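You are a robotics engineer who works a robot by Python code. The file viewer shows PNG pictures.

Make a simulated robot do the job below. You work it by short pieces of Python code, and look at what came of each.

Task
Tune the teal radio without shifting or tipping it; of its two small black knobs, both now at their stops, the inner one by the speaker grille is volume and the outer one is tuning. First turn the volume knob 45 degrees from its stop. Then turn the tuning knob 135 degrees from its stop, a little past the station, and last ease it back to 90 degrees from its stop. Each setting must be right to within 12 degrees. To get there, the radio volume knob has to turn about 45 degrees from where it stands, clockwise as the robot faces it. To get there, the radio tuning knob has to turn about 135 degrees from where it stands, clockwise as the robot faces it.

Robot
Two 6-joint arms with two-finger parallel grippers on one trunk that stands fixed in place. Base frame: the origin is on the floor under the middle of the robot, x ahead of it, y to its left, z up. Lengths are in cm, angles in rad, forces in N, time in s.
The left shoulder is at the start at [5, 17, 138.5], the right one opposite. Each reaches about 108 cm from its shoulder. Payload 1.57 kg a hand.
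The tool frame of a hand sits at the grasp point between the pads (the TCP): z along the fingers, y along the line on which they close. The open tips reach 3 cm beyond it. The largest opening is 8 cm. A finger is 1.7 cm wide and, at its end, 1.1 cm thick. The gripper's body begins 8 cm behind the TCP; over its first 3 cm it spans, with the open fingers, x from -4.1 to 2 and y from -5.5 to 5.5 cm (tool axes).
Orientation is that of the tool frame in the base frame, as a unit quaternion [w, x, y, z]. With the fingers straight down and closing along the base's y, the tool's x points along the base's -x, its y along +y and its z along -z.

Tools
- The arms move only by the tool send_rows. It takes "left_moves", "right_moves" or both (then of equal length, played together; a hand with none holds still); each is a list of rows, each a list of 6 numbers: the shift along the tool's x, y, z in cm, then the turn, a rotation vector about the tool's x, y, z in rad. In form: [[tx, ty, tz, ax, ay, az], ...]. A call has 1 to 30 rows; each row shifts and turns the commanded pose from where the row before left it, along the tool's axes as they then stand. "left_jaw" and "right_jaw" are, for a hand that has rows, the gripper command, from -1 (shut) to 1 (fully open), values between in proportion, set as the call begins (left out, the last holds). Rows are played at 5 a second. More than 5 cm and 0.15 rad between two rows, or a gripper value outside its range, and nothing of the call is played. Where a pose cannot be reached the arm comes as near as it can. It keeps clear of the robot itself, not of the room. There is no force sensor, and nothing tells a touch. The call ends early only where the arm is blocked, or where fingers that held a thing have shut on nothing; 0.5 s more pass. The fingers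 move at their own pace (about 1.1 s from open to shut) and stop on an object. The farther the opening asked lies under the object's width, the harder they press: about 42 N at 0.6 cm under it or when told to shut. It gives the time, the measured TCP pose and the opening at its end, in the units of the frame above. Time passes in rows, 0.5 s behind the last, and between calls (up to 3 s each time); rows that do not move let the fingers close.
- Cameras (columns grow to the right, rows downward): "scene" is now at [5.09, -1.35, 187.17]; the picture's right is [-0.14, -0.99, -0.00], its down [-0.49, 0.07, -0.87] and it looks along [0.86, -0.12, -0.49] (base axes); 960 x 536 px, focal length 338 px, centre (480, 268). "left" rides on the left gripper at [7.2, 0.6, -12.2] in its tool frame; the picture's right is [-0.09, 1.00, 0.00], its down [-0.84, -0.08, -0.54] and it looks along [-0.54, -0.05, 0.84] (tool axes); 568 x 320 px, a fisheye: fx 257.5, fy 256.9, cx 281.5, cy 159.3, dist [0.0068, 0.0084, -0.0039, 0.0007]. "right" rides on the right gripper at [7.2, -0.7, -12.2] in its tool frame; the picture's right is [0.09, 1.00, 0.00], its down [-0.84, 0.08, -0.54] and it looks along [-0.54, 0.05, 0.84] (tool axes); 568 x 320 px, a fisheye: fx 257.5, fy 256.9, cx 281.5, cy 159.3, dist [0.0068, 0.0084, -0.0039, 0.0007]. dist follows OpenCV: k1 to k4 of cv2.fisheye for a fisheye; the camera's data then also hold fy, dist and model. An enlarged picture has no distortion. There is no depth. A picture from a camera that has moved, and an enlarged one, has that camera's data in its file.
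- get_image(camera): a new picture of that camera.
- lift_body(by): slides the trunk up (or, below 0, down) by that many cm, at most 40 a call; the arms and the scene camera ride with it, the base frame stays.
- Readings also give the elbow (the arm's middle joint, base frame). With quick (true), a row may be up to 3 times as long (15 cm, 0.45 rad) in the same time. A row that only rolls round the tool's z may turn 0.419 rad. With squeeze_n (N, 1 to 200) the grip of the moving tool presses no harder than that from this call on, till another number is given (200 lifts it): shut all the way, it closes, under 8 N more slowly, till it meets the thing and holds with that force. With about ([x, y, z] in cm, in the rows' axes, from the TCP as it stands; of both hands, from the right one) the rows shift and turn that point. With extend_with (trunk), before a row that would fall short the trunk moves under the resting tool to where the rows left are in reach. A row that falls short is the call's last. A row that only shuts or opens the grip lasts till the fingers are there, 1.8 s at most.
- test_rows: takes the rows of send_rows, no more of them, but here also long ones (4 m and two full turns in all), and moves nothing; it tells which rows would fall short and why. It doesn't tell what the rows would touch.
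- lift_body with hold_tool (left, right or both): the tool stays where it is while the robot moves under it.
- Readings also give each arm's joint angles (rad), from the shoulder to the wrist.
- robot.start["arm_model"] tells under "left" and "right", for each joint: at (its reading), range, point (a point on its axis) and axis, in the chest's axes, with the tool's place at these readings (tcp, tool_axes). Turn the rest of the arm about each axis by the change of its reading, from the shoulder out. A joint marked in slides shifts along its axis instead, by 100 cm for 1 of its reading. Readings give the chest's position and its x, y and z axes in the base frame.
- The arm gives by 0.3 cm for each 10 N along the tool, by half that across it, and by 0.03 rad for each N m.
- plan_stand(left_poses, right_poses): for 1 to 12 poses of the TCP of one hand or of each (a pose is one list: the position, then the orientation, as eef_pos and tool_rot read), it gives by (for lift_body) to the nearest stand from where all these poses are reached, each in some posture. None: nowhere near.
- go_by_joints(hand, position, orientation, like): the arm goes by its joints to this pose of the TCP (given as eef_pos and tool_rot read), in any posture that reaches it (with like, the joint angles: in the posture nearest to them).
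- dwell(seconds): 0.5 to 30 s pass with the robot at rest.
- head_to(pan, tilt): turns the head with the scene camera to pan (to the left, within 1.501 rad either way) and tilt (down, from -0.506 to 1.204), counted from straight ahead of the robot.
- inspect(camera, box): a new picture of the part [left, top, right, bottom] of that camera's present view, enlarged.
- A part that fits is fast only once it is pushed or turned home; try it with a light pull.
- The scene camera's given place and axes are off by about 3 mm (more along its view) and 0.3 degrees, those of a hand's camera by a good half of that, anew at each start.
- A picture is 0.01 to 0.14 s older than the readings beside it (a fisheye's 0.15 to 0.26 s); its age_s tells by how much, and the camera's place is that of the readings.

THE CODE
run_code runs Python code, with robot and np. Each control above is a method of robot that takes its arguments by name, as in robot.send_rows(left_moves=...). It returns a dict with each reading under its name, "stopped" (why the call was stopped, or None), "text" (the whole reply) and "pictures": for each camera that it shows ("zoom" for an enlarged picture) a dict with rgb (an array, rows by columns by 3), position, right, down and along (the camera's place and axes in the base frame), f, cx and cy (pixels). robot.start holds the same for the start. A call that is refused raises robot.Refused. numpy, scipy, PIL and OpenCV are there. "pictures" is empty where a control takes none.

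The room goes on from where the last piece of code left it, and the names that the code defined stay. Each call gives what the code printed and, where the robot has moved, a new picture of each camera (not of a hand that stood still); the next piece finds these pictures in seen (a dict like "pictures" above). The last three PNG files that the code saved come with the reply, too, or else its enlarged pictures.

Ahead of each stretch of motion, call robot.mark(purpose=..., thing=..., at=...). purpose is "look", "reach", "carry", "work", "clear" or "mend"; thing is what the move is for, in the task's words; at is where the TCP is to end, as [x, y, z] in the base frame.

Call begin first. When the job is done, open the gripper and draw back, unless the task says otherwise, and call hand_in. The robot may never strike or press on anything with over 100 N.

Request:
begin()

```text
The code runs in /workdir/runs/start0.
time_s: 0.0
left_eef_pos: [64.81, 10.29, 116.46]
left_tool_rot: [-0.001, 0.001, 1.0, 0.001]
left_width: 8.03
left_joint angles: [-0.112, 0.0, 0.103, 0.098, 0.0, -1.571, 0.112]
left_elbow: [54.61, 11.45, 138.68]
right_eef_pos: [67.99, -39.76, 116.27]
right_tool_rot: [0.0, 0.0, 1.0, 0.0]
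right_width: 8.0
right_joint angles: [0.346, 0.0, 0.12, 0.148, 0.0, -1.571, -0.346]
right_elbow: [58.54, -36.01, 138.4]
trunk travel left (down, up): [-89.0, 8.0]
chest position: [0.06, -0.09, 138.43]
chest axes: [[1.0, 0.0, -0.0006], [0.0, 1.0, 0.0004], [0.0006, -0.0004, 1.0]]
head pan, tilt: [-0.141, 0.513]
at 0 s; pictures: scene, right, left
```

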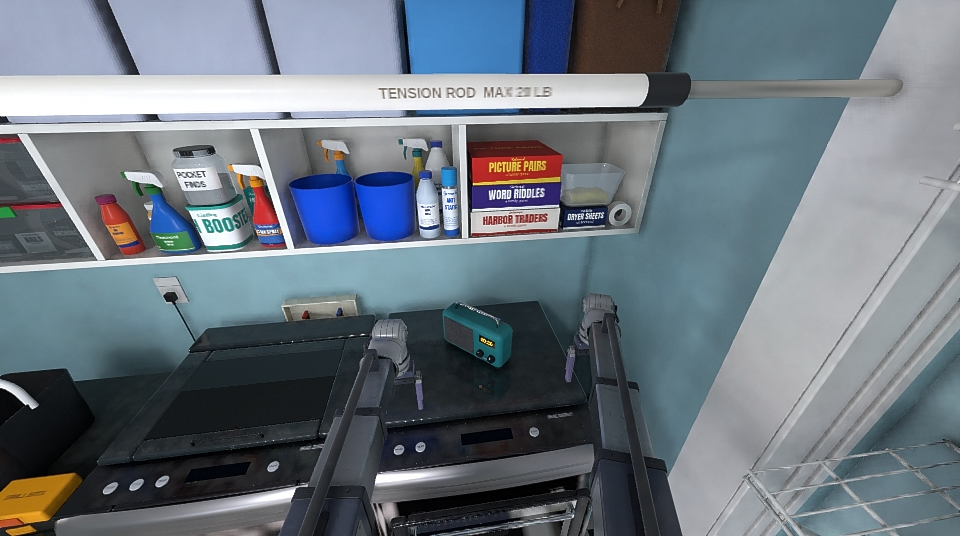

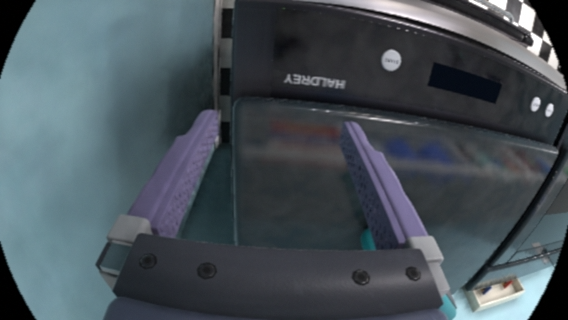

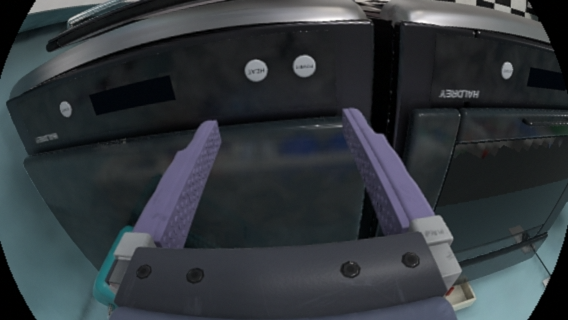

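```python
r=robot.inspect(camera="scene", box=[430,290,530,380])
z=r['pictures']['zoom']
print({k:v for k,v in z.items() if k!='rgb'}, z['rgb'].shape)
print(robot.start.keys())
print(robot.start['arm_model'])
for c,p in robot.start['pictures'].items(): print(c,{k:v for k,v in p.items() if k!='rgb'})
```

```text
{'position': array([  5.09,  -1.35, 187.17]), 'right': array([-1.41e-01, -9.90e-01, -3.00e-04]), 'down': array([-0.4861,  0.0695, -0.8711]), 'along': array([ 0.8624, -0.1227, -0.4911]), 'f': 2012.6, 'cx': 480.0, 'cy': -131.0, 'age_s': 0.035} (536, 960, 3)
dict_keys(['stopped', 'text', 'time_s', 'left_eef_pos', 'left_tool_rot', 'left_width', 'left_joint angles', 'left_elbow', 'right_eef_pos', 'right_tool_rot', 'right_width', 'right_joint angles', 'right_elbow', 'trunk travel left (down, up)', 'chest position', 'chest axes', 'head pan, tilt', 'pictures', 'arm_model'])
{'left': {'at': [-0.11222, 0.0, 0.10263, 0.09826, -0.00035, -1.5708, 0.1124], 'range': [[-1.8675, 1.8675], [0.0, 0.0], [0.0, 0.24435], [0.0, 0.24435], [-2.86234, 2.86234], [-2.00713, 2.00713], [-3.00197, 3.00197]], 'point': [[4.93, 17.05, -10.94], [4.92, 17.06, 0.06], [42.94, 12.77, 0.09], [54.69, 11.45, 0.1], [54.69, 11.45, 0.1], [64.63, 10.33, 0.1], [64.63, 10.33, -6.4]], 'axis': [[-0.0006, 0.0004, 1.0], [0.0, 0.0, 0.0], [0.9937, -0.112, 0.0006], [0.9937, -0.112, 0.0006], [-0.9937, 0.112, -0.0006], [-0.112, -0.9937, 0.0], [-0.0006, 0.0001, 1.0]], 'slides': [False, False, True, True, False, False, False], 'tcp': [64.64, 10.32, -21.9], 'tool_axes': [[-1.0, -0.0001, -0.0006], [-0.0001, 1.0, -0.0001], [0.0006, -0.0001, -1.0]]}, 'right': {'at': [0.34627, 0.0, 0.12043, 0.148, 0.0, -1.5708, -0.34627], 'range': [[-1.8675, 1.8675], [0.0, 0.0], [0.0, 0.24435], [0.0, 0.24435], [-2.86234, 2.86234], [-2.00713, 2.00713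], [-3.00197, 3.00197]], 'point': [[4.93, -16.95, -10.92], [4.92, -16.94, 0.08], [42.58, -30.54, 0.11], [58.38, -36.24, 0.12], [58.38, -36.24, 0.12], [67.79, -39.63, 0.12], [67.79, -39.64, -6.38]], 'axis': [[0.0006, -0.0004, -1.0], [0.0, 0.0, 0.0], [0.9406, -0.3395, 0.0007], [0.9406, -0.3395, 0.0007], [0.9406, -0.3395, 0.0007], [-0.3395, -0.9406, 0.0002], [0.0006, -0.0005, -1.0]], 'slides': [False, False, True, True, False, False, False], 'tcp': [67.8, -39.64, -21.88], 'tool_axes': [[-1.0, 0.0001, -0.0006], [0.0, 1.0, -0.0005], [0.0006, -0.0005, -1.0]]}}
scene {'position': array([  5.09,  -1.35, 187.17]), 'right': array([-1.41e-01, -9.90e-01, -3.00e-04]), 'down': array([-0.4861,  0.0695, -0.8711]), 'along': array([ 0.8624, -0.1227, -0.4911]), 'f': 337.9, 'cx': 480.0, 'cy': 268.0, 'age_s': 0.035}
right {'position': array([ 60.72, -40.37, 128.55]), 'right': array([-0.0918,  0.9958, -0.    ]), 'down': array([0.8376, 0.0773, 0.5407]), 'along': array([ 0.5385,  0.0497, -0.8412]), 'f': 257.5, 'cx': 281.5, 'cy': 159.3, 'fy': 256.9, 'dist': array([ 0.0068,  0.0084, -0.0039,  0.0007]), 'model': 'fisheye', 'age_s': 0.213}
left {'position': array([ 57.55,  10.82, 128.66]), 'right': array([9.290e-02, 9.957e-01, 3.000e-04]), 'down': array([ 0.8375, -0.0783,  0.5408]), 'along': array([ 0.5384, -0.05  , -0.8412]), 'f': 257.5, 'cx': 281.5, 'cy': 159.3, 'fy': 256.9, 'dist': array([ 0.0068,  0.0084, -0.0039,  0.0007]), 'model': 'fisheye', 'age_s': 0.189}
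at 0 s; pictures: 002_zoom.png
```

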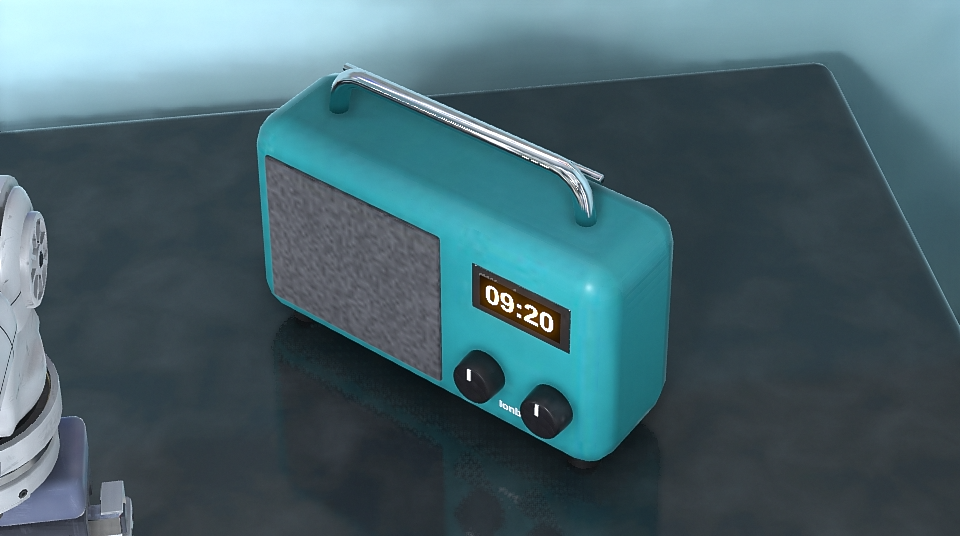

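```python
from PIL import Image
import cv2, pickle
Z={}
def zoom(cam,box,name):
    r=robot.inspect(camera=cam, box=box); z=r['pictures']['zoom']; Z[name]=z
    Image.fromarray(z['rgb']).save(name+'.png')
    print(name,{k:v for k,v in z.items() if k!='rgb'}, z['rgb'].shape)
    return z
Z['radio0']=z
zoom('scene',[380,380,620,514],'s_panel')
zoom('left',[0,0,568,320],'l_all')
zoom('right',[200,0,568,320],'r_all')
```

```text
s_panel {'position': array([  5.09,  -1.35, 187.17]), 'right': array([-1.41e-01, -9.90e-01, -3.00e-04]), 'down': array([-0.4861,  0.0695, -0.8711]), 'along': array([ 0.8624, -0.1227, -0.4911]), 'f': 1351.7, 'cx': 400.0, 'cy': -448.0, 'age_s': 0.035} (536, 960, 3)
l_all {'position': array([ 57.55,  10.82, 128.66]), 'right': array([9.290e-02, 9.957e-01, 3.000e-04]), 'down': array([ 0.8375, -0.0783,  0.5408]), 'along': array([ 0.5384, -0.05  , -0.8412]), 'f': 132.4, 'cx': 283.8, 'cy': 283.8, 'age_s': 0.189} (568, 568, 3)
r_all {'position': array([ 60.72, -40.37, 128.55]), 'right': array([-0.0918,  0.9958, -0.    ]), 'down': array([0.8376, 0.0773, 0.5407]), 'along': array([ 0.5385,  0.0497, -0.8412]), 'f': 132.4, 'cx': 283.8, 'cy': 283.8, 'age_s': 0.213} (568, 568, 3)
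at 0 s; pictures: s_panel.png, l_all.png, r_all.png
```

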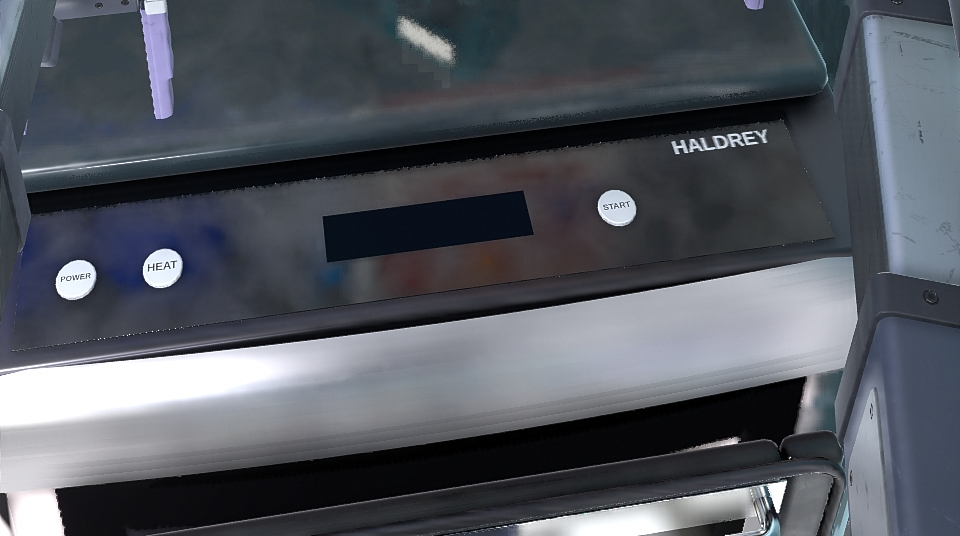

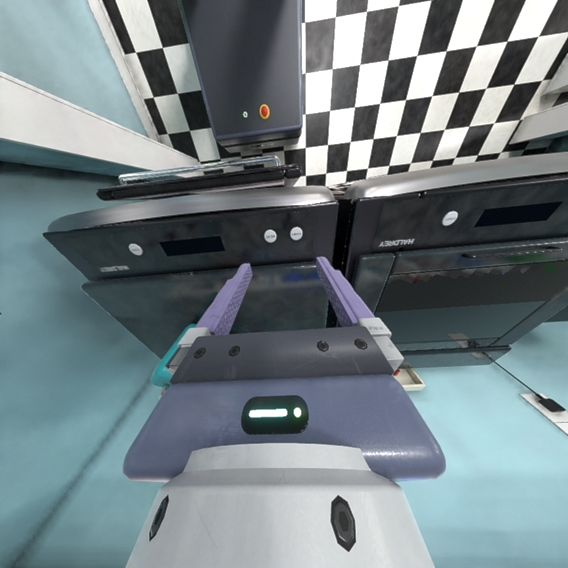

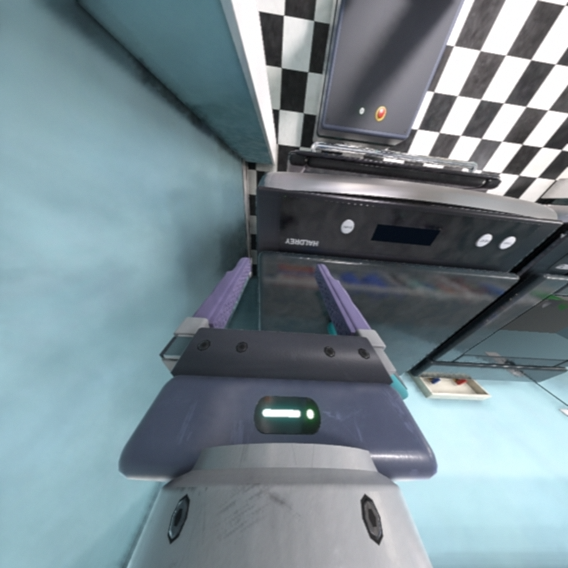

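```python
def ray(p,u,v):
    fx=p['f']; fy=p.get('fy',fx)
    x=(u-p['cx'])/fx; y=(v-p['cy'])/fy
    if p.get('model')=='fisheye':
        td=np.hypot(x,y); th=td; k=p['dist']
        for _ in range(20):
            th=td/(1+k[0]*th**2+k[1]*th**4+k[2]*th**6+k[3]*th**8)
        s=np.sin(th)/max(td,1e-9)
        d=x*s*p['right']+y*s*p['down']+np.cos(th)*p['along']
    else:
        d=x*p['right']+y*p['down']+p['along']
    return np.array(p['position'],float), d/np.linalg.norm(d)
def proj(p,P):
    d=np.array(P,float)-p['position']; x=d@p['right']; y=d@p['down']; zz=d@p['along']
    fx=p['f']; fy=p.get('fy',fx)
    if p.get('model')=='fisheye':
        r=np.hypot(x,y); th=np.arctan2(r,zz); k=p['dist']
        td=th*(1+k[0]*th**2+k[1]*th**4+k[2]*th**6+k[3]*th**8)
        return np.array([p['cx']+fx*td*x/r, p['cy']+fy*td*y/r])
    return np.array([p['cx']+fx*x/zz,p['cy']+fy*y/zz])
def tri(rays):
    A=np.zeros((3,3)); b=np.zeros(3)
    for o,d in rays:
        M=np.eye(3)-np.outer(d,d); A+=M; b+=M@o
    P=np.linalg.solve(A,b)
    return P,[round(float(np.linalg.norm(np.cross(P-o,d))),2) for o,d in rays]
def onz(r,zv):
    o,d=r; return o+d*(zv-o[2])/d[2]
np.set_printoptions(precision=3,suppress=True)
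S=robot.start['pictures']
print('START',tri([ray(Z['s_panel'],617,207),ray(S['right'],391,60),ray(S['left'],66,108)]))
print('HEAT',tri([ray(Z['s_panel'],162,267),ray(S['right'],536,104),ray(S['left'],256,71)]))
print('POWER',tri([ray(Z['s_panel'],75,279),ray(S['right'],550,110),ray(S['left'],304,66)]))
print('top FR corner',tri([ray(Z['s_panel'],826,85),ray(S['right'],234,99),ray(S['left'],23,157)]))
zoom('right',[340,200,480,320],'r_radio')
zoom('left',[70,210,170,320],'l_radio')
zoom('scene',[465,335,510,372],'s_knobs')
```

```text
START (array([ 64.547, -25.868,  96.995]), [0.18, 0.08, 0.18])
HEAT (array([64.523,  6.998, 97.195]), [0.11, 0.08, 0.04])
POWER (array([64.467, 12.94 , 97.252]), [0.1, 0.05, 0.07])
top FR corner (array([ 71.462, -44.943,  98.579]), [0.37, 0.33, 0.27])
r_radio {'position': array([ 60.72, -40.37, 128.55]), 'right': array([-0.092,  0.996, -0.   ]), 'down': array([0.838, 0.077, 0.541]), 'along': array([ 0.538,  0.05 , -0.841]), 'f': 611.8, 'cx': -142.6, 'cy': -54.1, 'age_s': 0.213} (568, 568, 3)
l_radio {'position': array([ 57.55,  10.82, 128.66]), 'right': array([0.093, 0.996, 0.   ]), 'down': array([ 0.838, -0.078,  0.541]), 'along': array([ 0.538, -0.05 , -0.841]), 'f': 687.6, 'cx': 889.4, 'cy': -128.2, 'age_s': 0.189} (568, 568, 3)
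s_knobs {'position': array([  5.09,  -1.35, 187.17]), 'right': array([-0.141, -0.99 , -0.   ]), 'down': array([-0.486,  0.07 , -0.871]), 'along': array([ 0.862, -0.123, -0.491]), 'f': 4895.5, 'cx': 371.4, 'cy': -970.6, 'age_s': 0.035} (536, 960, 3)
at 0 s; pictures: r_radio.png, l_radio.png, s_knobs.png
```

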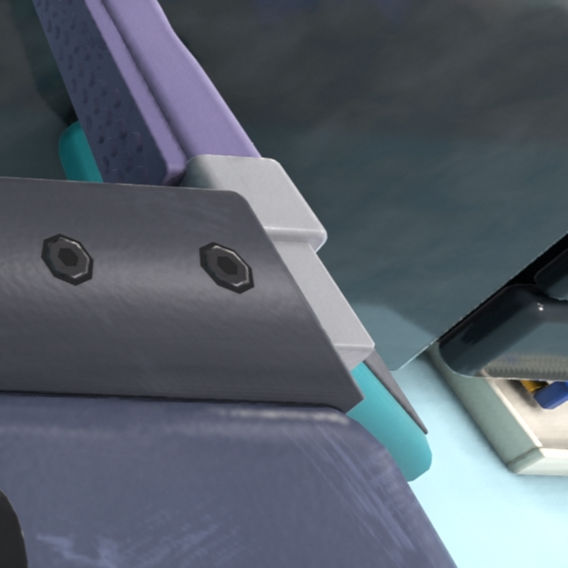

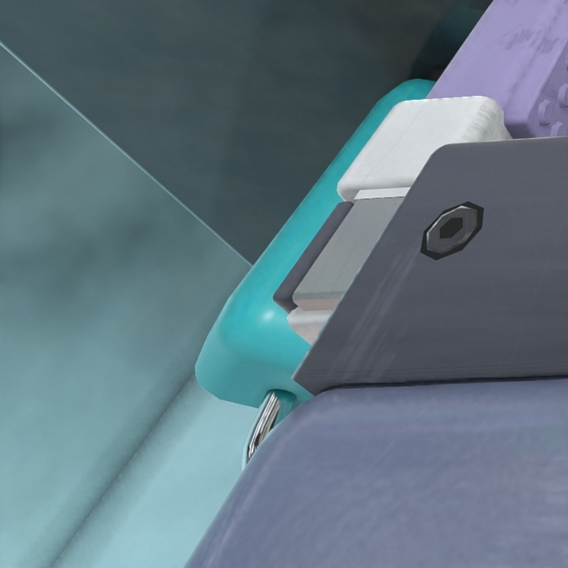

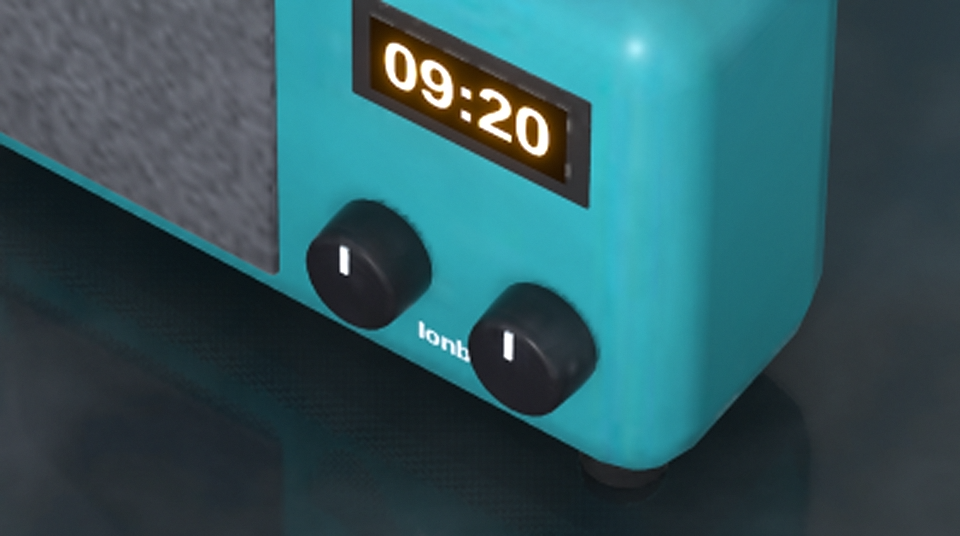

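```python
R0=Z['radio0']; K=Z['s_knobs']
for zt in (98.5,99,99.5):
    print('foot',onz(ray(K,622,488),zt), 'back corner',onz(ray(R0,825,65),zt))
# horizontals of the front face
def hdir(p,a,b):
    A=onz(ray(p,*a),100);B=onz(ray(p,*b),100); d=B-A; return np.degrees(np.arctan2(d[1],d[0]))
print(hdir(R0,(266,155),(440,238)),hdir(R0,(272,289),(442,380)),hdir(K,(352,91),(589,208)),hdir(K,(0,146),(590,456)), hdir(R0,(345,66),(603,176)))
# back edge of dryer top from left camera
for uv in [(0,45),(250,264)]:
    print([onz(ray(Z['l_radio'],*uv),zt) for zt in (98.5,99,99.5)])
for uv in [(832,80),(958,335)]:
    print([onz(ray(R0,*uv),zt) for zt in (98.5,99,99.5)])
print('grille TL',tri([ray(R0,266,155),ray(Z['r_radio'],427,433)]))
```

```text
foot [ 88.999 -19.384  98.5  ] back corner [126.844 -45.322  98.5  ]
foot [ 88.526 -19.282  99.   ] back corner [126.157 -45.075  99.   ]
foot [ 88.053 -19.181  99.5  ] back corner [125.471 -44.827  99.5  ]
-134.01415593635667 -134.70507986726906 -134.02881781340892 -134.06678167115746 -133.46038723265437
[array([ 84.453, -47.23 ,  98.5  ]), array([ 84.007, -46.268,  99.   ]), array([ 83.561, -45.305,  99.5  ])]
[array([110.157, -46.928,  98.5  ]), array([109.285, -45.97 ,  99.   ]), array([108.413, -45.013,  99.5  ])]
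[array([124.86 , -45.278,  98.5  ]), array([124.185, -45.03 ,  99.   ]), array([123.509, -44.782,  99.5  ])]
[array([ 96.767, -45.084,  98.5  ]), array([ 96.25 , -44.837,  99.   ]), array([ 95.733, -44.591,  99.5  ])]
grille TL (array([101.881,  -2.242, 113.495]), [0.04, 0.04])
at 0 s; pictures: none, as the robot has not moved
```

```python
ang=np.radians(-134.05)
U=np.array([np.cos(ang),np.sin(ang),0]); N=np.array([U[1],-U[0],0]); print(U,N)
P0=np.array([101.881,-2.242,113.495])
def onpl(r,off=0,P=None):
    P=P0 if P is None else P
    o,d=r; return o+d*((P+N*off-o)@N)/(d@N)
for n,p,uv in [('gTR',R0,(440,238)),('gBR',R0,(442,380)),('gBL',R0,(272,289)),('dBL',K,(352,91)),('dBR',K,(589,208)),('dTR',K,(591,101))]:
    print(n,onpl(ray(p,*uv)))
f=onz(ray(K,622,488),99.4); print('foot off',(f-P0)@N)
for off in (1,1.3,1.6,2):
    print(off,'vol',onpl(ray(K,345,274),off),onpl(ray(K,345,247),off),'tun',onpl(ray(K,508,360),off),onpl(ray(K,508,333),off))
im=Image.fromarray(K['rgb']).crop((280,170,620,440)).resize((1360,1080),Image.LANCZOS)
a=np.array(im).astype(float); a=255*(a/255)**0.6
Image.fromarray(a.astype(np.uint8)).save('k.png')
```

```text
[-0.695 -0.719  0.   ] [-0.719  0.695  0.   ]
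gTR [ 92.866 -11.561 113.563]
gBR [ 92.857 -11.57  102.879]
gBL [102.033  -2.085 103.062]
dBL [ 91.324 -13.155 109.764]
dBR [ 86.721 -17.914 109.766]
dTR [ 86.74  -17.894 112.913]
foot off -1.9203015787027848
1 vol [ 90.248 -12.829 105.123] [ 90.246 -12.831 105.972] tun [ 87.012 -16.174 105.075] [ 87.022 -16.164 105.908]
1.3 vol [ 89.879 -12.779 105.478] [ 89.877 -12.781 106.324] tun [ 86.657 -16.11  105.431] [ 86.666 -16.1   106.26 ]
1.6 vol [ 89.51  -12.729 105.834] [ 89.507 -12.732 106.676] tun [ 86.302 -16.045 105.787] [ 86.311 -16.036 106.612]
2 vol [ 89.017 -12.663 106.309] [ 89.015 -12.665 107.146] tun [ 85.828 -15.96  106.262] [ 85.837 -15.95  107.082]
at 0 s; pictures: k.png
```

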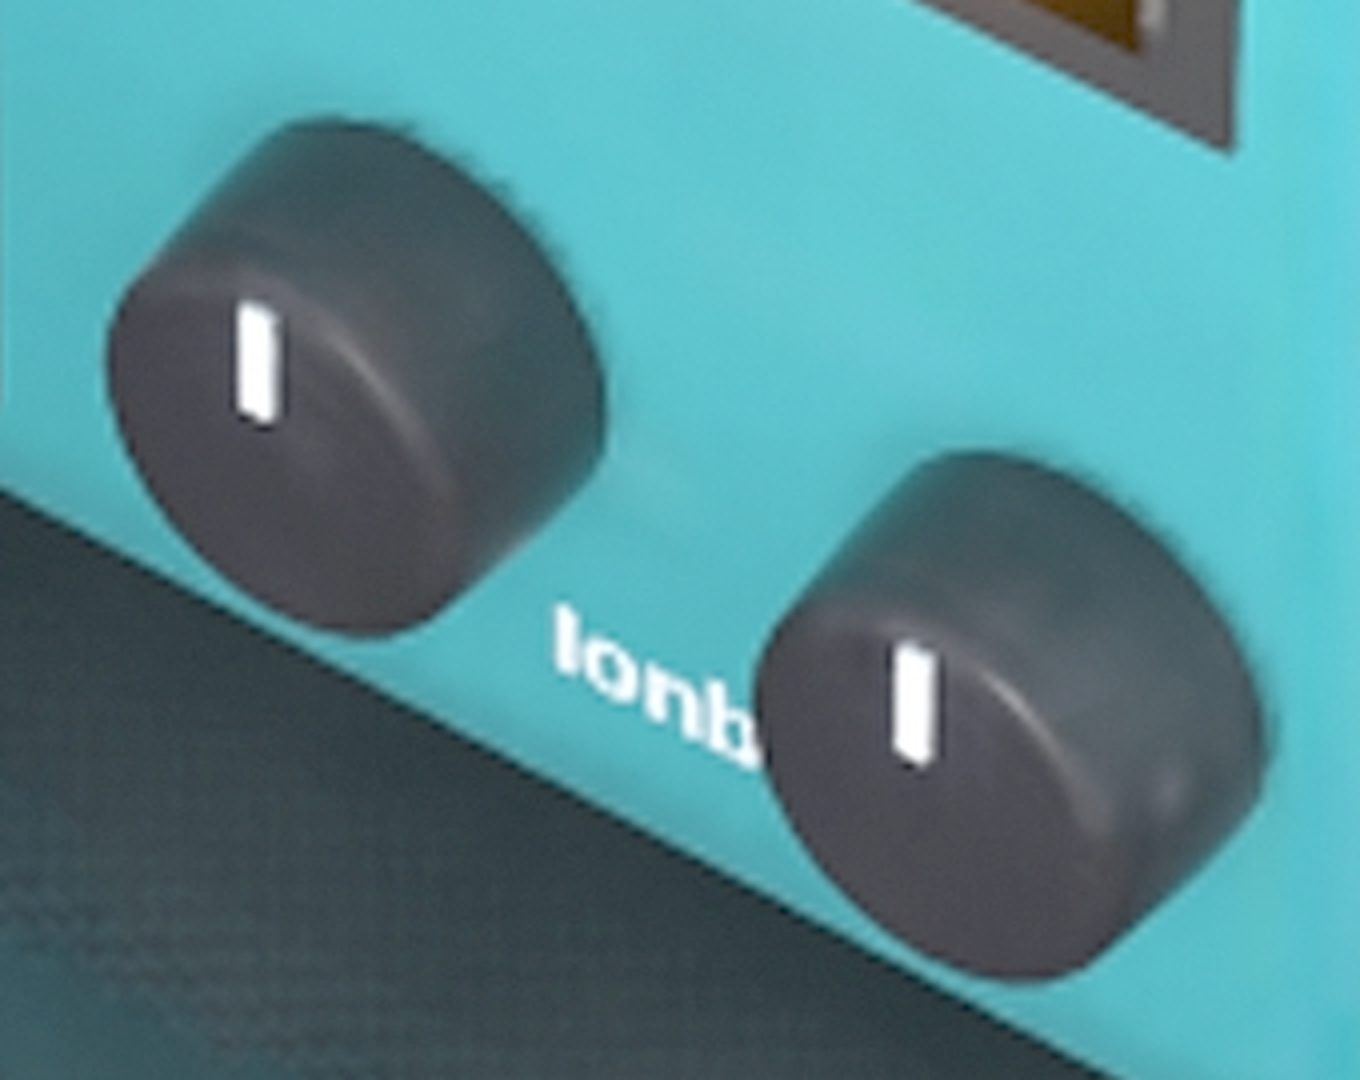

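```python
from scipy.optimize import least_squares
from scipy.spatial import ConvexHull
from scipy.spatial.transform import Rotation as Rot
UP=np.array([0,0,1.])
def sil(p,C,r,L,rf=None):
    rf=r if rf is None else rf
    t=np.linspace(0,2*np.pi,90,endpoint=False)
    pts=[proj(p,C+N*o+rr*(np.cos(a)*U+np.sin(a)*UP)) for o,rr in ((0,r),(L-0.12,rf),(L,rf-0.12)) for a in t]
    pts=np.array(pts); h=ConvexHull(pts); return h
def sd(h,q): return (q@h.equations[:,:2].T+h.equations[:,2]).max(1)
v=np.array([(107,360),(125,295),(200,205),(290,125),(345,118),(430,140),(510,205),(580,310),(607,410),(590,475),(520,545),(440,612),(370,638),(290,618),(190,545),(125,440)])/4+[280,170]
t=np.array([(755,700),(780,630),(850,545),(930,465),(985,450),(1070,470),(1170,545),(1240,650),(1268,745),(1250,815),(1170,890),(1090,960),(1020,982),(940,960),(850,895),(775,790)])/4+[280,170]
for q,g in ((v,[15.8,105.5]),(t,[20.4,105.5])):
    f=lambda x: sd(sil(K,P0+U*x[0]+UP*(x[1]-P0[2]),x[2],x[3],x[4]),q)
    s=least_squares(f,g+[1.35,1.6,1.3]); print(s.x,np.abs(s.fun).max(),P0+U*s.x[0]+UP*(s.x[1]-P0[2]))
zoom('scene',[340,310,460,420],'s_lg');zoom('scene',[540,285,660,395],'s_rg');zoom('scene',[250,330,450,536],'s_la');
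```

```text
[ 16.136 105.4     1.365   1.476   1.298] 1.2327941305922359 [ 90.662 -13.839 105.4  ]
[ 20.781 105.379   1.358   1.492   1.273] 0.8849753242039355 [ 87.432 -17.178 105.379]
s_lg {'position': array([  5.09,  -1.35, 187.17]), 'right': array([-0.141, -0.99 , -0.   ]), 'down': array([-0.486,  0.07 , -0.871]), 'along': array([ 0.862, -0.123, -0.491]), 'f': 1646.7, 'cx': 869.8, 'cy': -204.7, 'age_s': 0.035} (536, 960, 3)
s_rg {'position': array([  5.09,  -1.35, 187.17]), 'right': array([-0.141, -0.99 , -0.   ]), 'down': array([-0.486,  0.07 , -0.871]), 'along': array([ 0.862, -0.123, -0.491]), 'f': 1646.7, 'cx': -104.7, 'cy': -82.8, 'age_s': 0.035} (536, 960, 3)
s_la {'position': array([  5.09,  -1.35, 187.17]), 'right': array([-0.141, -0.99 , -0.   ]), 'down': array([-0.486,  0.07 , -0.871]), 'along': array([ 0.862, -0.123, -0.491]), 'f': 879.3, 'cx': 818.3, 'cy': -161.3, 'age_s': 0.035} (536, 960, 3)
at 0 s; pictures: s_lg.png, s_rg.png, s_la.png
```

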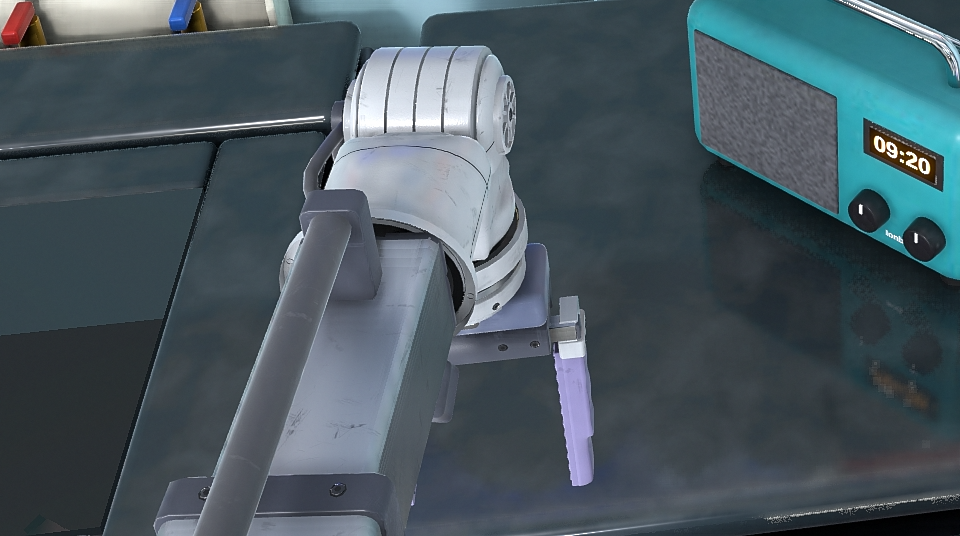

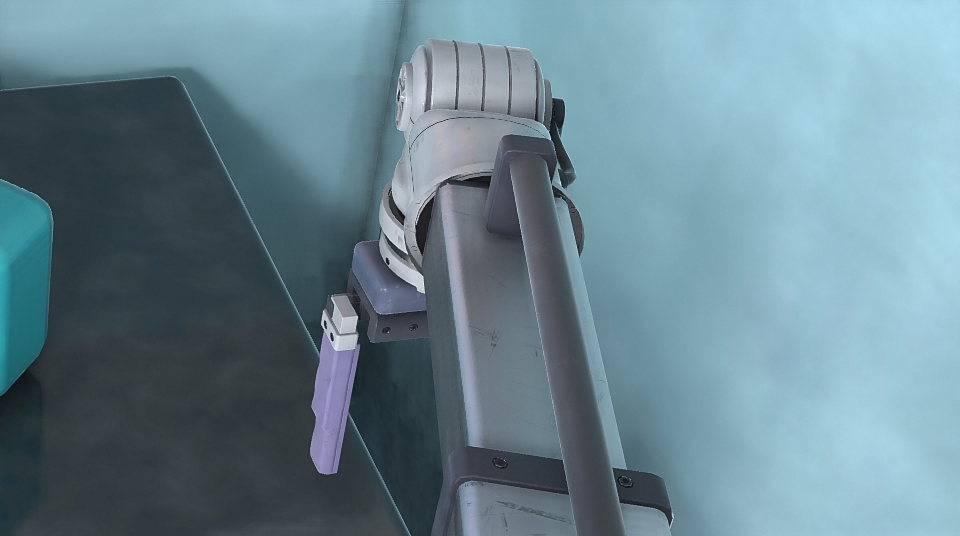

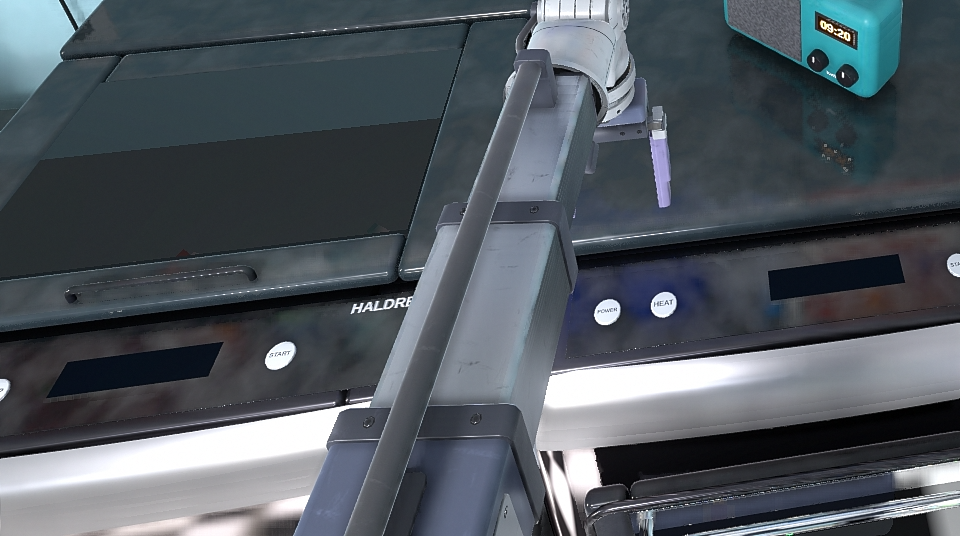

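```python
G=Z['s_lg']
for a,b,C in (((869,210),(870,324),np.array([90.662,-13.839,105.4])),((924,240),(922,351),np.array([87.432,-17.178,105.38]))):
    C=C+N*0.75; print(proj(G,C),a)
    o,d=ray(G,*b); s=np.linalg.norm((C-o)[:2])/np.linalg.norm(d[:2]); M=o+d*s; print(M,'table z',(M[2]+C[2])/2)
def R_of(q): return Rot.from_quat([q[1],q[2],q[3],q[0]])
def q_of(R): q=R.as_quat(); return [float(q[3]),float(q[0]),float(q[1]),float(q[2])]
st=robot.start
Tl=np.array(st['left_eef_pos']);Rl=R_of(st['left_tool_rot'])
Tr=np.array(st['right_eef_pos']);Rr=R_of(st['right_tool_rot'])
def axd(r,P,a):
    o,d=r; n=np.cross(d,a); n/=np.linalg.norm(n); dist=(o-P)@n
    # param on axis
    A=np.array([d,-a]).T; s=np.linalg.lstsq(A,P-o,rcond=None)[0]
    return round(abs(dist),2), round(s[1],2)
zl=Rl.apply([0,0,1]);zr=Rr.apply([0,0,1])
print('roll housing',axd(ray(G,527,225),Tl,zl),axd(ray(G,526,260),Tl,zl),axd(ray(G,280,270),Tl,zl),axd(ray(Z['s_rg'],379,210),Tr,zr),axd(ray(Z['s_rg'],584,230),Tr,zr))
sh=np.array([5,17,138.5]); al=np.array(st['left_elbow'])-sh; al/=np.linalg.norm(al)
print('forearm',axd(ray(G,478,290),sh,al),axd(ray(G,490,170),sh,al),axd(ray(G,517,110),sh,al),axd(ray(G,420,470),sh,al),axd(ray(Z['s_la'],577,290),sh,al),axd(ray(Z['s_la'],545,480),sh,al))
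P,e=tri([ray(G,549,356),ray(S['left'],115,305)]);print('rail',Rl.inv().apply(P-Tl),e)
P,e=tri([ray(G,549,356),ray(S['left'],136,247)]);print('rail',Rl.inv().apply(P-Tl),e)
P,e=tri([ray(G,535,344),ray(S['left'],143,271)]);print('screw',Rl.inv().apply(P-Tl),e)
P,e=tri([ray(G,546,320),ray(Z['l_all'],124,470)]);print('blue',Rl.inv().apply(P-Tl),e)
P,e=tri([ray(G,571,485),ray(S['left'],217,121)]);print('tip',Rl.inv().apply(P-Tl),e)
P,e=tri([ray(G,590,484),ray(S['left'],203,123)]);print('tip',Rl.inv().apply(P-Tl),e)
```

```text
[868.12  211.617] (869, 210)
[ 90.105 -13.447  94.396] table z 99.89786893321983
[923.092 240.19 ] (924, 240)
[ 86.876 -16.747  94.637] table z 100.00825930958203
roll housing (np.float64(3.65), np.float64(-14.16)) (np.float64(3.38), np.float64(-11.94)) (np.float64(7.48), np.float64(-15.52)) (np.float64(3.56), np.float64(-14.07)) (np.float64(6.36), np.float64(-16.3))
forearm (np.float64(4.13), np.float64(50.28)) (np.float64(3.45), np.float64(57.09)) (np.float64(3.99), np.float64(61.17)) (np.float64(3.59), np.float64(41.73)) (np.float64(4.81), np.float64(35.41)) (np.float64(5.3), np.float64(25.26))
rail [ 2.906 -4.02  -9.849] [0.7, 0.7]
rail [ 2.156 -4.164 -8.193] [0.06, 0.06]
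screw [ 2.121 -3.582 -9.008] [0.02, 0.02]
blue [  2.597  -4.012 -11.623] [0.56, 0.56]
tip [ 0.989 -4.253  2.737] [0.02, 0.02]
tip [ 0.952 -5.243  2.831] [0.02, 0.02]
at 0 s; pictures: none, as the robot has not moved
```

```python
A=-N  # knob axis, into the radio
VOL=np.array([90.662,-13.839,105.4]); TUN=np.array([87.432,-17.178,105.39])
R00=Rot.from_matrix(np.array([[0,0,-1],[0,1,0],[1,0,0]]).T)
def Rtool(phi,alpha,A_=None):
    A_=A if A_ is None else A_
    x=UP; y=np.cross(A_,x); B=Rot.from_matrix(np.array([x,y,A_]).T)
    return B*Rot.from_rotvec([0,0,np.radians(phi)])*Rot.from_rotvec([0,-np.radians(alpha),0])
print(Rtool(0,12).as_matrix())
def ik(P,R,side=1):
    W=P-R.apply([0,0,22.0]); d=W[:2]-np.array([5,17*side]); yaw=np.arctan2(d[1],d[0]); ext=np.linalg.norm(d)
    M=Rot.from_rotvec([0,0,-yaw])*R*R00.inv()
    a,b,c=M.as_euler('XYX')
    return np.array([yaw,ext,W[2],-a,-b,-c])
def fk(q,side=1):
    R=Rot.from_rotvec([0,0,q[0]])*Rot.from_euler('XYX',[-q[3],-q[4],-q[5]])*R00
    W=np.array([5+q[1]*np.cos(q[0]),17*side+q[1]*np.sin(q[0]),q[2]])
    return W+R.apply([0,0,22.0]),R
print(ik(Tl,Rl),ik(Tr,Rr,-1))
GZ=2.3
def pose(C,phi,alpha,out):
    R=Rtool(phi,alpha); return C-A*out-R.apply([0,0,GZ]),R
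for al_ in (10,12,15):
  for C in (VOL,TUN):
    for phi in (-65,-20,0,25,70):
        print(al_,phi,ik(*pose(C,phi,al_,0.9)))
def rows_from(P,R,poses):
    rows=[]
    for P2,R2 in poses:
        rows.append([float(x) for x in np.r_[R.inv().apply(P2-P),(R.inv()*R2).as_rotvec()]]); P,R=P2,R2
    return rows
print(robot.test_rows(left_moves=[[0,0,2,0,0,0]]*10)['text'])
print(robot.test_rows(left_moves=[[0,0,2,0,0,0]]*10,right_moves=[[0,0,2,0,0,0]]*10)['text'])
pl=[list(map(float,p))+q_of(R) for p,R in [pose(TUN,ph,12,0.9) for ph in (-65,-20,0,25,70)]]
print(robot.plan_stand(left_poses=pl)['text'])
```

```text
[[ 0.149 -0.695  0.703]
 [-0.145 -0.719 -0.68 ]
 [ 0.978  0.    -0.208]]
[ -0.112  60.234 138.46   -0.002  -1.573   0.11 ] [ -0.347  66.976 138.27   -0.     -1.571   0.347]
10 -65 [ -0.152  71.301 107.183   1.466  -0.778   2.786]
10 -20 [ -0.18   69.951 109.365   1.304  -0.666   2.137]
10 0 [ -0.198  69.161 109.62    1.256  -0.594   1.835]
10 25 [ -0.22   68.213 109.224   1.235  -0.499   1.426]
10 70 [ -0.247  67.1   106.843   1.402  -0.362   0.502]
10 -65 [ -0.208  68.72  107.173   1.46   -0.723   2.795]
10 -20 [ -0.237  67.483 109.355   1.282  -0.611   2.163]
10 0 [ -0.256  66.763 109.61    1.226  -0.539   1.87 ]
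10 25 [ -0.28   65.907 109.214   1.194  -0.442   1.472]
10 70 [ -0.309  64.91  106.833   1.369  -0.301   0.537]
12 -65 [ -0.145  71.871 107.535   1.45   -0.818   2.796]
12 -20 [ -0.178  70.244 110.148   1.258  -0.688   2.172]
12 0 [ -0.199  69.297 110.452   1.196  -0.603   1.884]
12 25 [ -0.225  68.168 109.979   1.158  -0.489   1.494]
12 70 [ -0.259  66.854 107.128   1.343  -0.321   0.558]
12 -65 [ -0.2    69.261 107.525   1.443  -0.764   2.806]
12 -20 [ -0.235  67.767 110.138   1.234  -0.634   2.202]
12 0 [ -0.257  66.904 110.442   1.161  -0.549   1.926]
12 25 [ -0.286  65.885 109.969   1.107  -0.435   1.552]
12 70 [ -0.321  64.713 107.118   1.291  -0.26    0.613]
15 -65 [ -0.135  72.771 108.058   1.428  -0.877   2.81 ]
15 -20 [ -0.175  70.727 111.31    1.193  -0.721   2.221]
15 0 [ -0.201  69.547 111.689   1.108  -0.619   1.956]
15 25 [ -0.234  68.155 111.1     1.038  -0.48    1.602]
15 70 [ -0.276  66.556 107.551   1.221  -0.261   0.677]
15 -65 [ -0.188  70.12  108.048   1.421  -0.824   2.82 ]
15 -20 [ -0.232  68.238 111.3     1.168  -0.668   2.254]
15 0 [ -0.259  67.163 111.679   1.068  -0.567   2.005]
15 25 [ -0.295  65.908 111.09    0.972  -0.429   1.676]
15 70 [ -0.34   64.488 107.541   1.116  -0.203   0.785]
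left hand would fall short: row 1, 2, 3, 4, 5, 6, 7, 8, 9, 10 (row 1: the arm can't take that pose from this posture; short by 2.0 cm and 0.0 rad; the last pose is in reach with the trunk moved by -20.0 cm; with extend_with the robot looks for a place from which the rows are in reach)
left hand would fall short: row 1, 2, 3, 4, 5, 6, 7, 8, 9, 10 (row 1: the arm can't take that pose from this posture; short by 2.0 cm and 0.0 rad; the last pose is in reach with the trunk moved by -20.0 cm; with extend_with the robot looks for a place from which the rows are in reach)
right hand would fall short: row 1, 2, 3, 4, 5, 6, 7, 8, 9, 10 (row 1: the arm can't take that pose from this posture; short by 2.0 cm and 0.0 rad; the last pose is in reach with the trunk moved by -20.0 cm; with extend_with the robot looks for a place from which the rows are in reach)
by: None
at 0 s; pictures: scene
```

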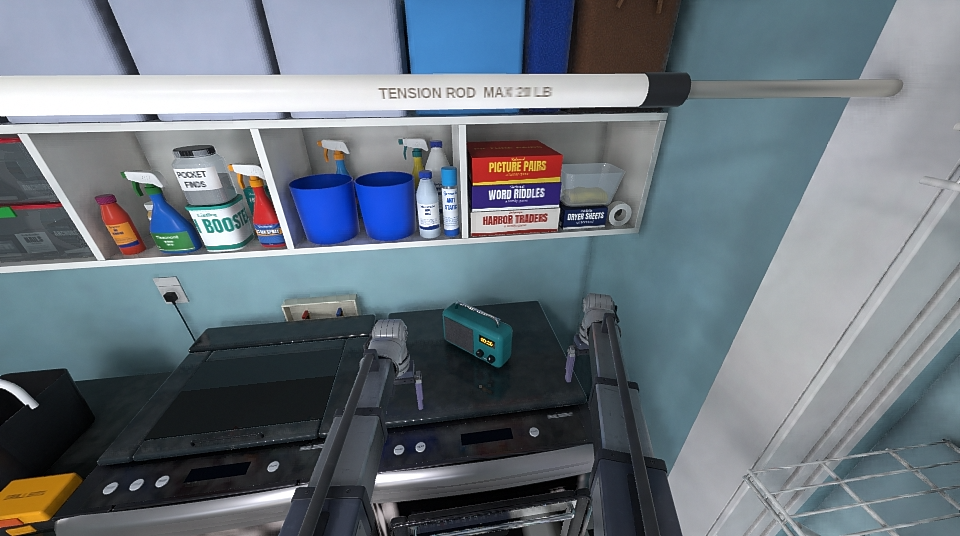

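```python
zoom('scene',[395,345,435,395],'g1');zoom('scene',[560,322,600,372],'g2');zoom('scene',[360,315,415,355],'g3');
for dz in (0.1,0.2,0.3,0.5,1.0):
    print(dz,robot.test_rows(left_moves=[[0,0,dz,0,0,0]])['text'])
```

```text
g1 {'position': array([  5.09,  -1.35, 187.17]), 'right': array([-0.141, -0.99 , -0.   ]), 'down': array([-0.486,  0.07 , -0.871]), 'along': array([ 0.862, -0.123, -0.491]), 'f': 3622.7, 'cx': 1176.8, 'cy': -825.4, 'age_s': 0.035} (536, 960, 3)
g2 {'position': array([  5.09,  -1.35, 187.17]), 'right': array([-0.141, -0.99 , -0.   ]), 'down': array([-0.486,  0.07 , -0.871]), 'along': array([ 0.862, -0.123, -0.491]), 'f': 3622.7, 'cx': -592.0, 'cy': -578.9, 'age_s': 0.035} (536, 960, 3)
g3 {'position': array([  5.09,  -1.35, 187.17]), 'right': array([-0.141, -0.99 , -0.   ]), 'down': array([-0.486,  0.07 , -0.871]), 'along': array([ 0.862, -0.123, -0.491]), 'f': 4528.3, 'cx': 1719.5, 'cy': -629.8, 'age_s': 0.035} (536, 960, 3)
0.1 every row is in reach
0.2 every row is in reach
0.3 every row is in reach
0.5 left hand would fall short: row 1 (row 1: the arm can't take that pose from this posture; short by 0.5 cm and 0.0 rad; no clear posture reaches the last pose from here; with extend_with the robot looks for a place from which the rows are in reach)
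1.0 left hand would fall short: row 1 (row 1: the arm can't take that pose from this posture; short by 1.0 cm and 0.0 rad; no clear posture reaches the last pose from here; with extend_with the robot looks for a place from which the rows are in reach)
at 0 s; pictures: scene, g1.png, g2.png, g3.png
```

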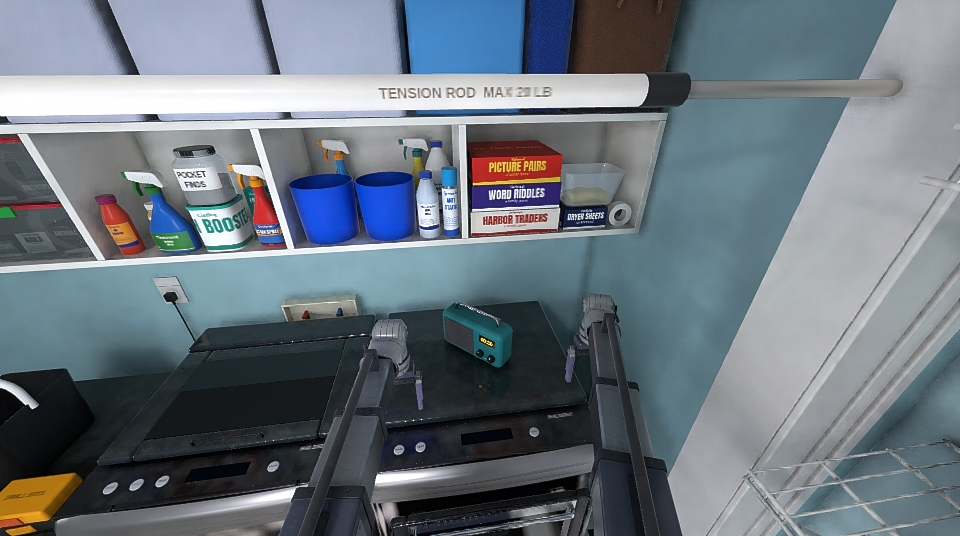

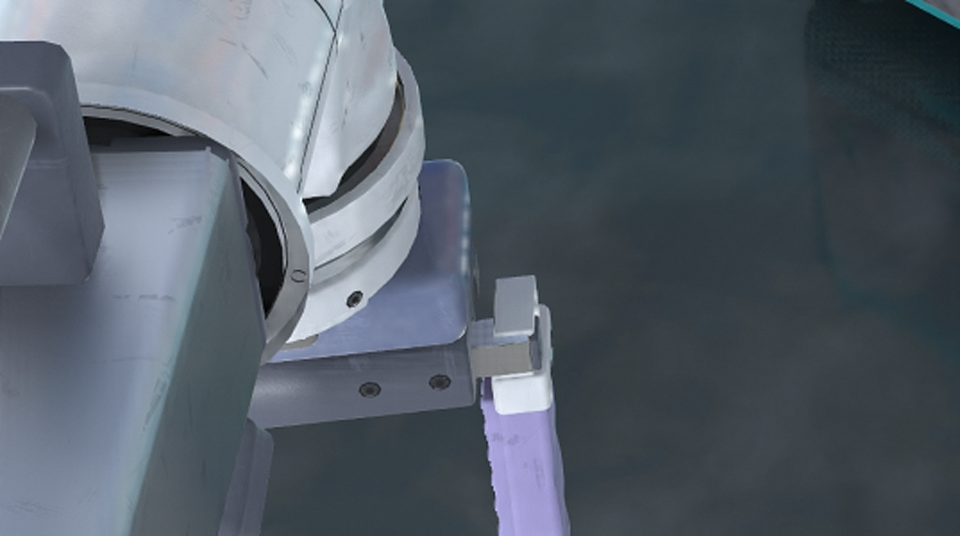

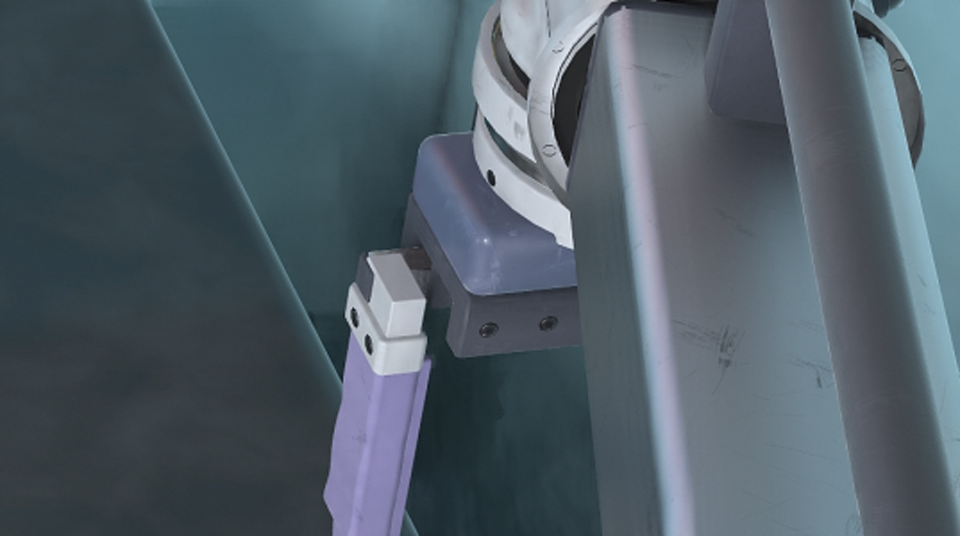

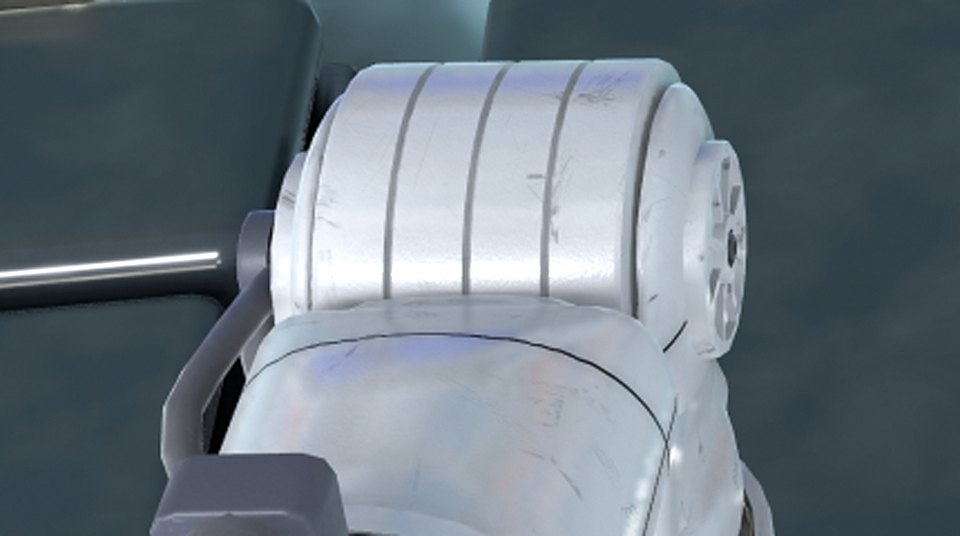

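```python
print('cable',axd(ray(Z['g3'],162,420),sh,al),axd(ray(Z['g3'],238,250),sh,al),axd(ray(Z['g3'],746,230),sh,al))
print('panel front',tri([ray(Z['s_panel'],850,256),ray(Z['r_all'],257,186),ray(Z['l_all'],43,230)]))
print('door',tri([ray(Z['s_panel'],835,438),ray(Z['r_all'],288,164),ray(Z['l_all'],98,198)]))
def interp_q(q0,q1,n,side):
    s=np.linspace(0,1,n+1)[1:]
    w=np.minimum(1,np.minimum(np.arange(1,n+1),np.arange(n,0,-1))/3.0); s=np.cumsum(w)/w.sum()
    return [fk(q0+(q1-q0)*k,side) for k in s]
ql0=ik(Tl,Rl); qr0=ik(Tr,Rr,-1)
Rg=Rtool(-65,0)
Ppre=VOL-A*(1.5+4.5+3.0)
ql1=ik(Ppre,Rg); ql1[2]=ql0[2]; print(Ppre,ql1)
qr1=qr0.copy(); qr1[1]=46; qr1[4]=-0.05
pl=interp_q(ql0,ql1,26,1); pr=interp_q(qr0,qr1,26,-1)
rl=rows_from(Tl,Rl,pl); rr=rows_from(Tr,Rr,pr)
print(np.linalg.norm(np.array(rl)[:,3:],axis=1).max(),np.linalg.norm(np.array(rl)[:,:3],axis=1).max(), np.linalg.norm(np.array(rl)[:,3:],axis=1).sum(),(Rl.inv()*Rg).magnitude())
for (p,R),(p2,R2) in list(zip(pl,pr))[::5]: print(p,p2,p2+R2.apply([9,0,-12.2]))
print(robot.test_rows(left_moves=rl,right_moves=rr)['text'])
```

```text
cable (np.float64(3.85), np.float64(54.02)) (np.float64(3.7), np.float64(57.93)) (np.float64(3.92), np.float64(61.29))
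panel front (array([ 59.009, -43.762,  96.489]), [2.33, 1.99, 0.73])
door (array([ 53.048, -39.78 ,  85.135]), [0.39, 0.47, 0.47])
[ 84.193  -7.581 105.4  ] [ -0.145  64.058 138.46    1.571  -0.623   2.705]
0.16856468484364595 1.836807449202572 3.6700402638671963 2.8826977294925764
[ 65.094   9.746 116.466] [ 68.153 -39.819 116.275] [ 58.912 -39.732 128.293]
[ 69.021   2.371 118.015] [ 70.326 -40.604 117.365] [ 58.148 -39.456 126.321]
[ 73.149  -4.095 122.327] [ 72.021 -41.217 120.541] [ 57.773 -39.32  125.361]
[ 77.212  -7.98  128.303] [ 72.496 -41.388 125.482] [ 57.493 -39.219 125.686]
[ 81.175  -8.847 134.444] [ 71.296 -40.954 131.696] [ 56.928 -39.015 127.264]
[ 84.193  -7.581 138.46 ] [ 68.927 -40.099 137.17 ] [ 56.031 -38.691 129.326]
every row is in reach
at 0 s; pictures: scene
```

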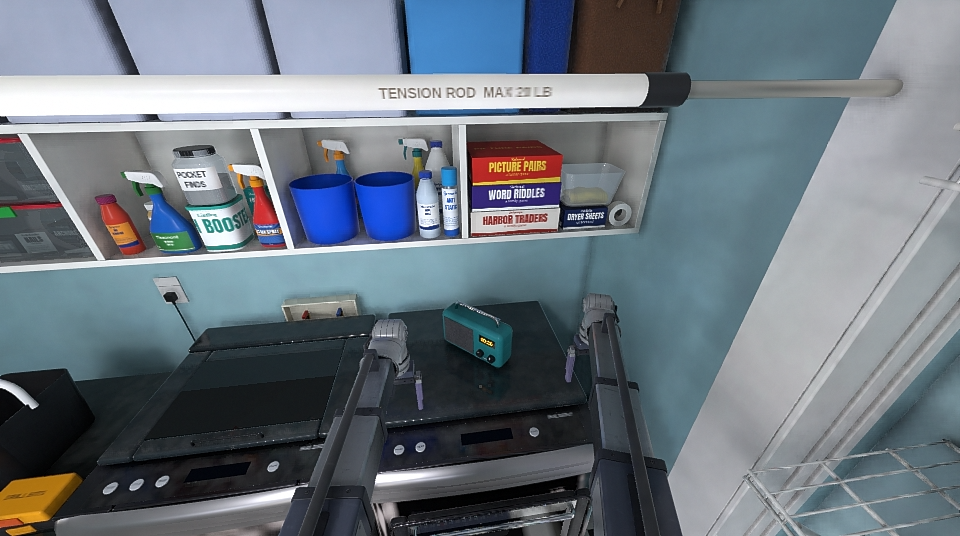

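```python
qr1=qr0.copy(); qr1[1]=43; qr1[4]=0.15
pl=interp_q(ql0,ql1,30,1); pr=interp_q(qr0,qr1,30,-1)
rl=rows_from(Tl,Rl,pl); rr=rows_from(Tr,Rr,pr)
print(np.linalg.norm(np.array(rl)[:,3:],axis=1).max())
t=robot.test_rows(left_moves=rl,right_moves=rr)['text']; print(t)
if 'every row' in t:
    robot.mark(purpose="reach",thing="radio volume knob",at=[float(x) for x in Ppre])
    r1=robot.send_rows(left_moves=rl,right_moves=rr,left_jaw=0.05)
    print(r1['text'])
```

```text
0.14468444102155162
every row is in reach
time_s: 7.2
left_eef_pos: [84.19, -7.54, 138.51]
left_tool_rot: [0.577, 0.693, 0.129, 0.413]
left_width: 4.18
left_joint angles: [-0.145, 0.0, 0.12, 0.117, 1.581, -0.618, 2.697]
left_elbow: [58.17, 9.28, 138.62]
right_eef_pos: [65.81, -38.83, 141.7]
right_tool_rot: [0.714, 0.0, 0.652, -0.256]
right_width: 8.0
right_joint angles: [0.344, 0.0, 0.002, 0.026, 0.01, 0.152, -0.356]
right_elbow: [36.23, -27.93, 138.49]
left joints allow a turn about the tool's z of: [5.585, -0.175]
right joints allow a turn about the tool's z of: [3.491, -2.618]
trunk travel left (down, up): [-89.0, 8.0]
chest position: [0.04, -0.08, 138.42]
chest axes: [[1.0, 0.0, -0.0004], [0.0, 1.0, 0.0003], [0.0004, -0.0003, 1.0]]
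head pan, tilt: [-0.141, 0.513]
at 7 s; pictures: scene, right, left
```

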